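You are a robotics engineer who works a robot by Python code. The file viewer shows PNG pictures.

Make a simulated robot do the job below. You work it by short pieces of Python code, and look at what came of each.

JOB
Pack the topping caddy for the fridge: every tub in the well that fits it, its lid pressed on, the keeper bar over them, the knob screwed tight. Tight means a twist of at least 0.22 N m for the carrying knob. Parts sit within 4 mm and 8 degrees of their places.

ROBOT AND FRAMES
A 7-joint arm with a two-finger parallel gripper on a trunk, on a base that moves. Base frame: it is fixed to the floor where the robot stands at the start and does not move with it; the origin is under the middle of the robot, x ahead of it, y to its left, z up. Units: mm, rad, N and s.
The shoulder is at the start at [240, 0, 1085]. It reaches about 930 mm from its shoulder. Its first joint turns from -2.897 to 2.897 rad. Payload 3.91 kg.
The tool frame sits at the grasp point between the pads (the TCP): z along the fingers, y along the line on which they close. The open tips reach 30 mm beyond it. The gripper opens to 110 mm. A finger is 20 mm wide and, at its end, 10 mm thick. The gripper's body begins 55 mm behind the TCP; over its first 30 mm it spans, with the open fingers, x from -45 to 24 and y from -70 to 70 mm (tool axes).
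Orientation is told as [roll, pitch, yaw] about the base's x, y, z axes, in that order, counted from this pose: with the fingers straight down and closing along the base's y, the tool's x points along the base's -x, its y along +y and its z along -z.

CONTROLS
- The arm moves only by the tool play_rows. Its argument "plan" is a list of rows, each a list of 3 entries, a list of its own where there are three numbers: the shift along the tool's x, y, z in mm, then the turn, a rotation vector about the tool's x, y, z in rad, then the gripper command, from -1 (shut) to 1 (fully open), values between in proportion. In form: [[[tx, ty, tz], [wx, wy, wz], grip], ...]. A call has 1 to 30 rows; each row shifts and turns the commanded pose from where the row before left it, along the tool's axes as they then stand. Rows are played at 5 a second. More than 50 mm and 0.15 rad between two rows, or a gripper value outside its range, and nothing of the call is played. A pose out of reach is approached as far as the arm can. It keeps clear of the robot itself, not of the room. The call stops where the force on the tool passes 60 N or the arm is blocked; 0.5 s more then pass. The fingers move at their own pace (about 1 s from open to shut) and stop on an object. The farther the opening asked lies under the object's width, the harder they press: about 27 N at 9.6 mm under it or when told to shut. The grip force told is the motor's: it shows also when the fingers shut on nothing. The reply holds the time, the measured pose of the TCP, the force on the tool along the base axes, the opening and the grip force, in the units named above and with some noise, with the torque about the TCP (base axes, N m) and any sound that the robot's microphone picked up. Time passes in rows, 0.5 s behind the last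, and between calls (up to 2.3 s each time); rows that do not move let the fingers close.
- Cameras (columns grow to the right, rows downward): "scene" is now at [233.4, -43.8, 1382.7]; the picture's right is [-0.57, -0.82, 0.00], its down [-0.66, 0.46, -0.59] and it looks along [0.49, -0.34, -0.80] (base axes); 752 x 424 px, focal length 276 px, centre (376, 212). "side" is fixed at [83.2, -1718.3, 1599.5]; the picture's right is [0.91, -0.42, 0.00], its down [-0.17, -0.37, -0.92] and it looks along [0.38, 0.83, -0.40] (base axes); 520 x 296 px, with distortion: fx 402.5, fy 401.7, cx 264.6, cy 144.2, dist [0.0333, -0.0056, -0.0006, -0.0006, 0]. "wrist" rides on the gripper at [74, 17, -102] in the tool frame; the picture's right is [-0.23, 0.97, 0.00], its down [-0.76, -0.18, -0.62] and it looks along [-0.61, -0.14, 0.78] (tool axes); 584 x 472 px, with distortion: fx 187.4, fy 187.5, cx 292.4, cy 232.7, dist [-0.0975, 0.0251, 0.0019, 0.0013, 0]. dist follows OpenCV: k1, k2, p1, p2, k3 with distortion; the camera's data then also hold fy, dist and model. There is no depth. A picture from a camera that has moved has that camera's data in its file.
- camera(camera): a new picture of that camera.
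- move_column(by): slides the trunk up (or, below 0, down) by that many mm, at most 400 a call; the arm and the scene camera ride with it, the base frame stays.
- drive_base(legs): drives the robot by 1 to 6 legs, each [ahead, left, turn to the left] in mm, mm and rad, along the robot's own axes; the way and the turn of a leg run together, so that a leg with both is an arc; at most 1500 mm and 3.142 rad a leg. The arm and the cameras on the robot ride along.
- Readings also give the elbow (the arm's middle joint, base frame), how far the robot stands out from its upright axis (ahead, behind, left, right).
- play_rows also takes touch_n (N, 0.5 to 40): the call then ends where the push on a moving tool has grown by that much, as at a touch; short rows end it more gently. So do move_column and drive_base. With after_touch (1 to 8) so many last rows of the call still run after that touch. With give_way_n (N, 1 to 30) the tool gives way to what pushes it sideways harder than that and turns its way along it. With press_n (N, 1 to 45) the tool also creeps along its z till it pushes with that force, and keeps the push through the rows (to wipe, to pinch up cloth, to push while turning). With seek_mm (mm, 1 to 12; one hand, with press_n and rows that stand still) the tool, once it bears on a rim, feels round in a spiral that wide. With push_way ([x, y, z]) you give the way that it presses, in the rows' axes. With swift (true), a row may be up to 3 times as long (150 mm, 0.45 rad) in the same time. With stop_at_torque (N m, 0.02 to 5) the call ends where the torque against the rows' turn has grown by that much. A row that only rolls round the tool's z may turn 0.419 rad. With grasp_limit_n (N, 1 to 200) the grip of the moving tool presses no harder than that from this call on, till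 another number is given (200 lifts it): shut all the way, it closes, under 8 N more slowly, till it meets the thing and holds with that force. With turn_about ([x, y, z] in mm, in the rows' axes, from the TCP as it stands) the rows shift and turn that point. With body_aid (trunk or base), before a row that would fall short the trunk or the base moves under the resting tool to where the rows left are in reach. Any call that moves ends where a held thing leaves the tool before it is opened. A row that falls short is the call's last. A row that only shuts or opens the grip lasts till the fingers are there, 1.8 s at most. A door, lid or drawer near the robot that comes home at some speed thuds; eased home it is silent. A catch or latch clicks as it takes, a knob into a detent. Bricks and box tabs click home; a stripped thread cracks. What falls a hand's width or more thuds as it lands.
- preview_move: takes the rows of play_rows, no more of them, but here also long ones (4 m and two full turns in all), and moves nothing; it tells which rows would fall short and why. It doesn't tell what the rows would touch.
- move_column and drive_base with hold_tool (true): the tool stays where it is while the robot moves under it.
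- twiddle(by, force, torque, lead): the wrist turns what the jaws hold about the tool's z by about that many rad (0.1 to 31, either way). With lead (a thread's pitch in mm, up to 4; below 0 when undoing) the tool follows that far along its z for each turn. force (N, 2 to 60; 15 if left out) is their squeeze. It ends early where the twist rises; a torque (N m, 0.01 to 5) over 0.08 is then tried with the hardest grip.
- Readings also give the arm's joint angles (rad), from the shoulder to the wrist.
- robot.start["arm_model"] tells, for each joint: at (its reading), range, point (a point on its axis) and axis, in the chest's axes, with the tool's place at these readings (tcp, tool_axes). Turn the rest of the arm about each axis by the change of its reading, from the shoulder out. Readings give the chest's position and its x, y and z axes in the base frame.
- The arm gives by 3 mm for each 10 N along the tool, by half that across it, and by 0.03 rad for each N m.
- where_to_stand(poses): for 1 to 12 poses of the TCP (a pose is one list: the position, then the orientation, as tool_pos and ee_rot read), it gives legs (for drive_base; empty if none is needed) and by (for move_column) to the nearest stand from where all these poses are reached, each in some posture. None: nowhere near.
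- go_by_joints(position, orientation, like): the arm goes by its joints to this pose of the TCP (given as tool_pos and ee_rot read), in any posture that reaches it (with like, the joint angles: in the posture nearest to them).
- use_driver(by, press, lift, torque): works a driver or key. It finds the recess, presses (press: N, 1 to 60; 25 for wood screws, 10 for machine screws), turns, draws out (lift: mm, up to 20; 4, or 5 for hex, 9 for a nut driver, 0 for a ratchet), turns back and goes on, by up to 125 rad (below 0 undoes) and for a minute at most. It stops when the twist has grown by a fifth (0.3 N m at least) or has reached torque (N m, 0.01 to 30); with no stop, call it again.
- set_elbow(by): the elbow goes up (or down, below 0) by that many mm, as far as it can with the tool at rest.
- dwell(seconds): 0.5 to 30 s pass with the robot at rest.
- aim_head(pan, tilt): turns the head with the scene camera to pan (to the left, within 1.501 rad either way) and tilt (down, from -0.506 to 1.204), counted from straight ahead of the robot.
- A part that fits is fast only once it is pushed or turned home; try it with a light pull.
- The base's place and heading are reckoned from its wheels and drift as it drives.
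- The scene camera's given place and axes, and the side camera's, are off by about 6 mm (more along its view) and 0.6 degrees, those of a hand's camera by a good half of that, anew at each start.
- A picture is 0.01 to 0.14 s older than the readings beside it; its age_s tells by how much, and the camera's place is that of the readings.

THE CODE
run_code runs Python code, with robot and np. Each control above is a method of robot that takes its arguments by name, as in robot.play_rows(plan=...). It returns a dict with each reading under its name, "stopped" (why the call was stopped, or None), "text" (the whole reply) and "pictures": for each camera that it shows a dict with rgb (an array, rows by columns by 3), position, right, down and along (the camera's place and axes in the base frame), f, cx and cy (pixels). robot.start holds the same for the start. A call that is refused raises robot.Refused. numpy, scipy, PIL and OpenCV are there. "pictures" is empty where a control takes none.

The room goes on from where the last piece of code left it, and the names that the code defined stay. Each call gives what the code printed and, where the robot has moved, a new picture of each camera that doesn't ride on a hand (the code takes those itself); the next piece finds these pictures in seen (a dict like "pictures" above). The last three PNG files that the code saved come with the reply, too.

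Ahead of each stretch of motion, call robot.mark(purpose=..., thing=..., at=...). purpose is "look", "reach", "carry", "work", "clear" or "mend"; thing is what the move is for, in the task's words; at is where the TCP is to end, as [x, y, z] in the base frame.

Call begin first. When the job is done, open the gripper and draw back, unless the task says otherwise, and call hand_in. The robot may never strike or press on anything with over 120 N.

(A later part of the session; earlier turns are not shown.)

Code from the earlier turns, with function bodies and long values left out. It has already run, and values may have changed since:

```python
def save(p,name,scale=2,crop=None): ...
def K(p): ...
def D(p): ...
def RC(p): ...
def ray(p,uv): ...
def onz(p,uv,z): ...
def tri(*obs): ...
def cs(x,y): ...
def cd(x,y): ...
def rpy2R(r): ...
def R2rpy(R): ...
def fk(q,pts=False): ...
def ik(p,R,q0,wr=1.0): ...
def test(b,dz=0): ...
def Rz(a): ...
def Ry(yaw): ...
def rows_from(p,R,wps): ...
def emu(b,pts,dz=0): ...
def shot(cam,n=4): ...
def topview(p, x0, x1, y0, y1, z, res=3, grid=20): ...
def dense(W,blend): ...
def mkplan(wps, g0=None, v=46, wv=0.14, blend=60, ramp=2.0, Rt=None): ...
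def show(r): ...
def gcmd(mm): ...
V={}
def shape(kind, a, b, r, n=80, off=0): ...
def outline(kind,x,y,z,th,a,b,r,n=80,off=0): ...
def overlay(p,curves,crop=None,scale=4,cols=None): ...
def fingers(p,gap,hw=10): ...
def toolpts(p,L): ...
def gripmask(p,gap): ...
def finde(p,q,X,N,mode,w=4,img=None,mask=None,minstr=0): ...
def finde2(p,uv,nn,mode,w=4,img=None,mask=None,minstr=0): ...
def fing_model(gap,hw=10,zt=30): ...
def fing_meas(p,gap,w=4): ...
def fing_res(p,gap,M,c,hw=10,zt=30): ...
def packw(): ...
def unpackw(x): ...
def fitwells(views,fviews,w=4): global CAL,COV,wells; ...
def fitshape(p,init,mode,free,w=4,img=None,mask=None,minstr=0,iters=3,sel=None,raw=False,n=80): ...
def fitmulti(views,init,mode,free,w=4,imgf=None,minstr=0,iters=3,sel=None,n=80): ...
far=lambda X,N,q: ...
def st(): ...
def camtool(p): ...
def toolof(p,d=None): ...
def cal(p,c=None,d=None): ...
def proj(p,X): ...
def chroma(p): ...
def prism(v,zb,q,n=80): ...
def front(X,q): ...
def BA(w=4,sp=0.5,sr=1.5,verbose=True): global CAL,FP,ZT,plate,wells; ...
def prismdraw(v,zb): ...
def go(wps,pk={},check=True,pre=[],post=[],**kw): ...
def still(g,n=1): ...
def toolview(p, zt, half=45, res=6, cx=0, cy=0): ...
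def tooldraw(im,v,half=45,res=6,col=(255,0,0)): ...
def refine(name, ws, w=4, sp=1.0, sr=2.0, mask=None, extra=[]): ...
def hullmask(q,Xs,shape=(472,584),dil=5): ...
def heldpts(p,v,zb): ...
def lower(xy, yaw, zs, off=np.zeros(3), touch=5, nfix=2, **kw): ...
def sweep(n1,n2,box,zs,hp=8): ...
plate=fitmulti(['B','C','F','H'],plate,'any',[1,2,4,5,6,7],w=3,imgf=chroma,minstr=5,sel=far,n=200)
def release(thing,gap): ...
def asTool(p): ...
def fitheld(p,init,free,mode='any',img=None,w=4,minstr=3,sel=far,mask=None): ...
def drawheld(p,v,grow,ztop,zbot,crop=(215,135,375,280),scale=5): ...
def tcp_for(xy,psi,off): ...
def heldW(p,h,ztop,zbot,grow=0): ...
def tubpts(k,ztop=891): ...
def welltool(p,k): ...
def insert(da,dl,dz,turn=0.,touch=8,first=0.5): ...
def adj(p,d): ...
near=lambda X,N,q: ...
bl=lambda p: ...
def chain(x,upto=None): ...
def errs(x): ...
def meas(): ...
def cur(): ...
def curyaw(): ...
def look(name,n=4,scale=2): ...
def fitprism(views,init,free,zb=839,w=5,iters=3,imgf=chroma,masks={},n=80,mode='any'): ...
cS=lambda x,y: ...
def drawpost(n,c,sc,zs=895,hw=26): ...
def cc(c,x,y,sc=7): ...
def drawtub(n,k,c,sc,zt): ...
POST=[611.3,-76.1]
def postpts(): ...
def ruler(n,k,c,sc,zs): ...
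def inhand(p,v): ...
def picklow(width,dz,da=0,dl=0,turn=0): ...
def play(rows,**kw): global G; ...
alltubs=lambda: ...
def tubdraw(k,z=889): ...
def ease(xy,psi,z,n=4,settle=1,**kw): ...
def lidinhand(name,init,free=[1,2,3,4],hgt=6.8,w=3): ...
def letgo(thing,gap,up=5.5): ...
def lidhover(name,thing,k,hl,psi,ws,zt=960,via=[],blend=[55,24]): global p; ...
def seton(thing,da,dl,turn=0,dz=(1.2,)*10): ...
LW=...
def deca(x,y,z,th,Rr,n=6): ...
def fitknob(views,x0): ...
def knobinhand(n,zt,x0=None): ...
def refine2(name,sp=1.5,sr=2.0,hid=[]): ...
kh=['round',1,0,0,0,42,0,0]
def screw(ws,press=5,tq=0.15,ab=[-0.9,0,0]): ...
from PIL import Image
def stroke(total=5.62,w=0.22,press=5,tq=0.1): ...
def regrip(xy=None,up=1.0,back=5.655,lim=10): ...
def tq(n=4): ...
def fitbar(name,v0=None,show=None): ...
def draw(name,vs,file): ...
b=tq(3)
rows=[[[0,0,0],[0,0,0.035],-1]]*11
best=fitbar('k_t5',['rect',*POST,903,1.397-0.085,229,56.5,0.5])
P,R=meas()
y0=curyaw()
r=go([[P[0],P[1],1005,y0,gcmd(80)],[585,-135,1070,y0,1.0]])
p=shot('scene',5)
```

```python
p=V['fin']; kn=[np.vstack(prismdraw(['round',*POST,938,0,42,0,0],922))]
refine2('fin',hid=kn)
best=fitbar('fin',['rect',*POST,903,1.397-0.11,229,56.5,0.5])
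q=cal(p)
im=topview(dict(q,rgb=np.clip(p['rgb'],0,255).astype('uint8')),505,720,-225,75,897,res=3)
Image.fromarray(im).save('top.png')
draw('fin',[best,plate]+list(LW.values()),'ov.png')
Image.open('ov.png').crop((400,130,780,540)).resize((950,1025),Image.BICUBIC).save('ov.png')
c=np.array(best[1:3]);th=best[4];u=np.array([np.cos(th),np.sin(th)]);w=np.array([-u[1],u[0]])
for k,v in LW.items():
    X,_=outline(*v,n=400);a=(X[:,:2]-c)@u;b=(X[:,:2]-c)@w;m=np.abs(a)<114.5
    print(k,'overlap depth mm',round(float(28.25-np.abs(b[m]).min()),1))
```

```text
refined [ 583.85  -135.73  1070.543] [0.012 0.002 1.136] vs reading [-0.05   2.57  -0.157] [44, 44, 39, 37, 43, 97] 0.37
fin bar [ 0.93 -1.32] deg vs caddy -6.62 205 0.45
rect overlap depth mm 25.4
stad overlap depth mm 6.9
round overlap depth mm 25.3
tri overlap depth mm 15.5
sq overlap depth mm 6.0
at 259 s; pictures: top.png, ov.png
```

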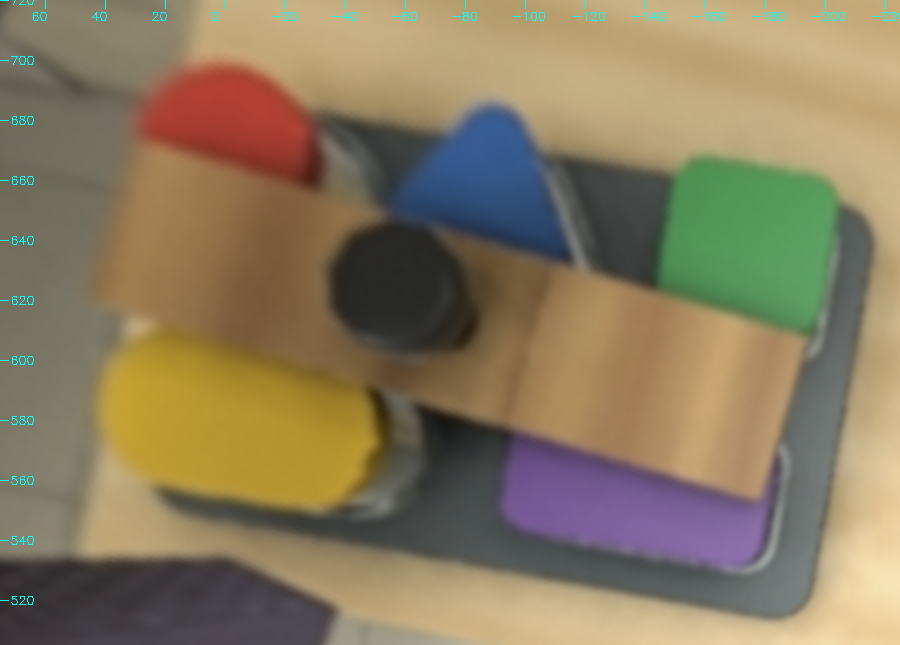

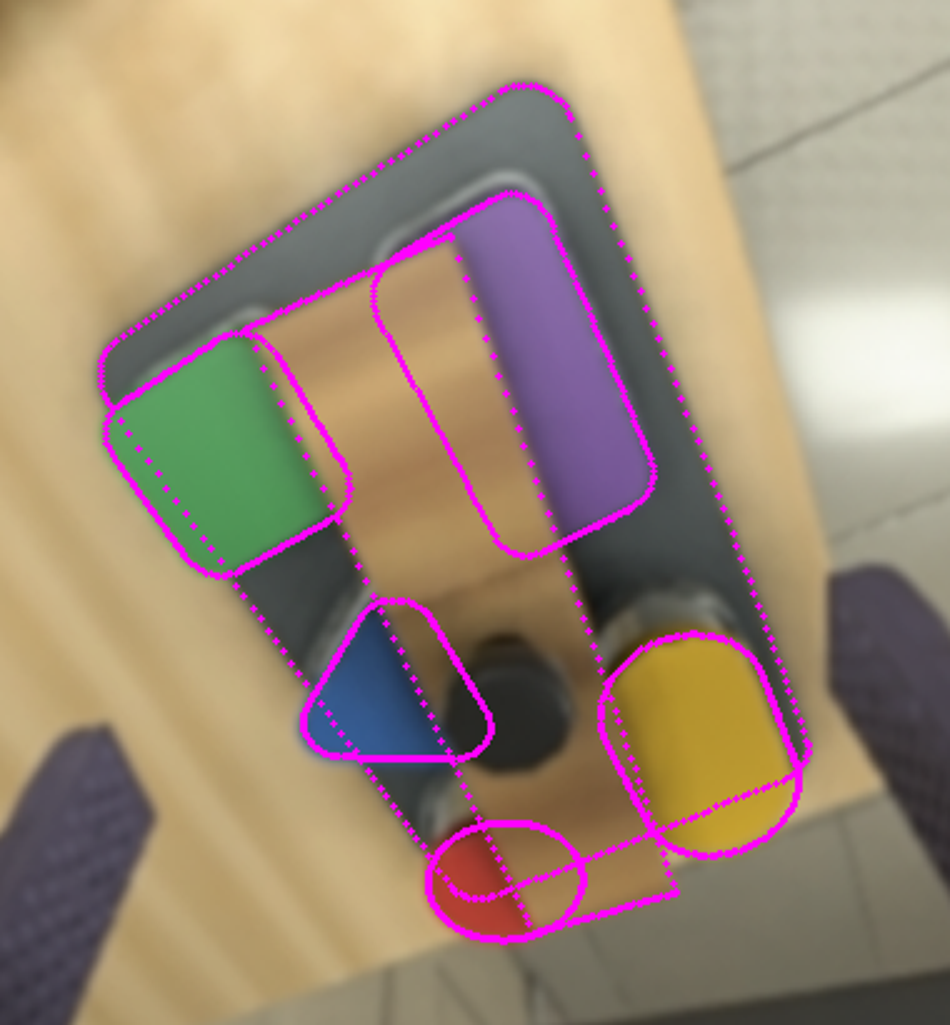

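Request:
hand_in()

```text
Handed in.
```

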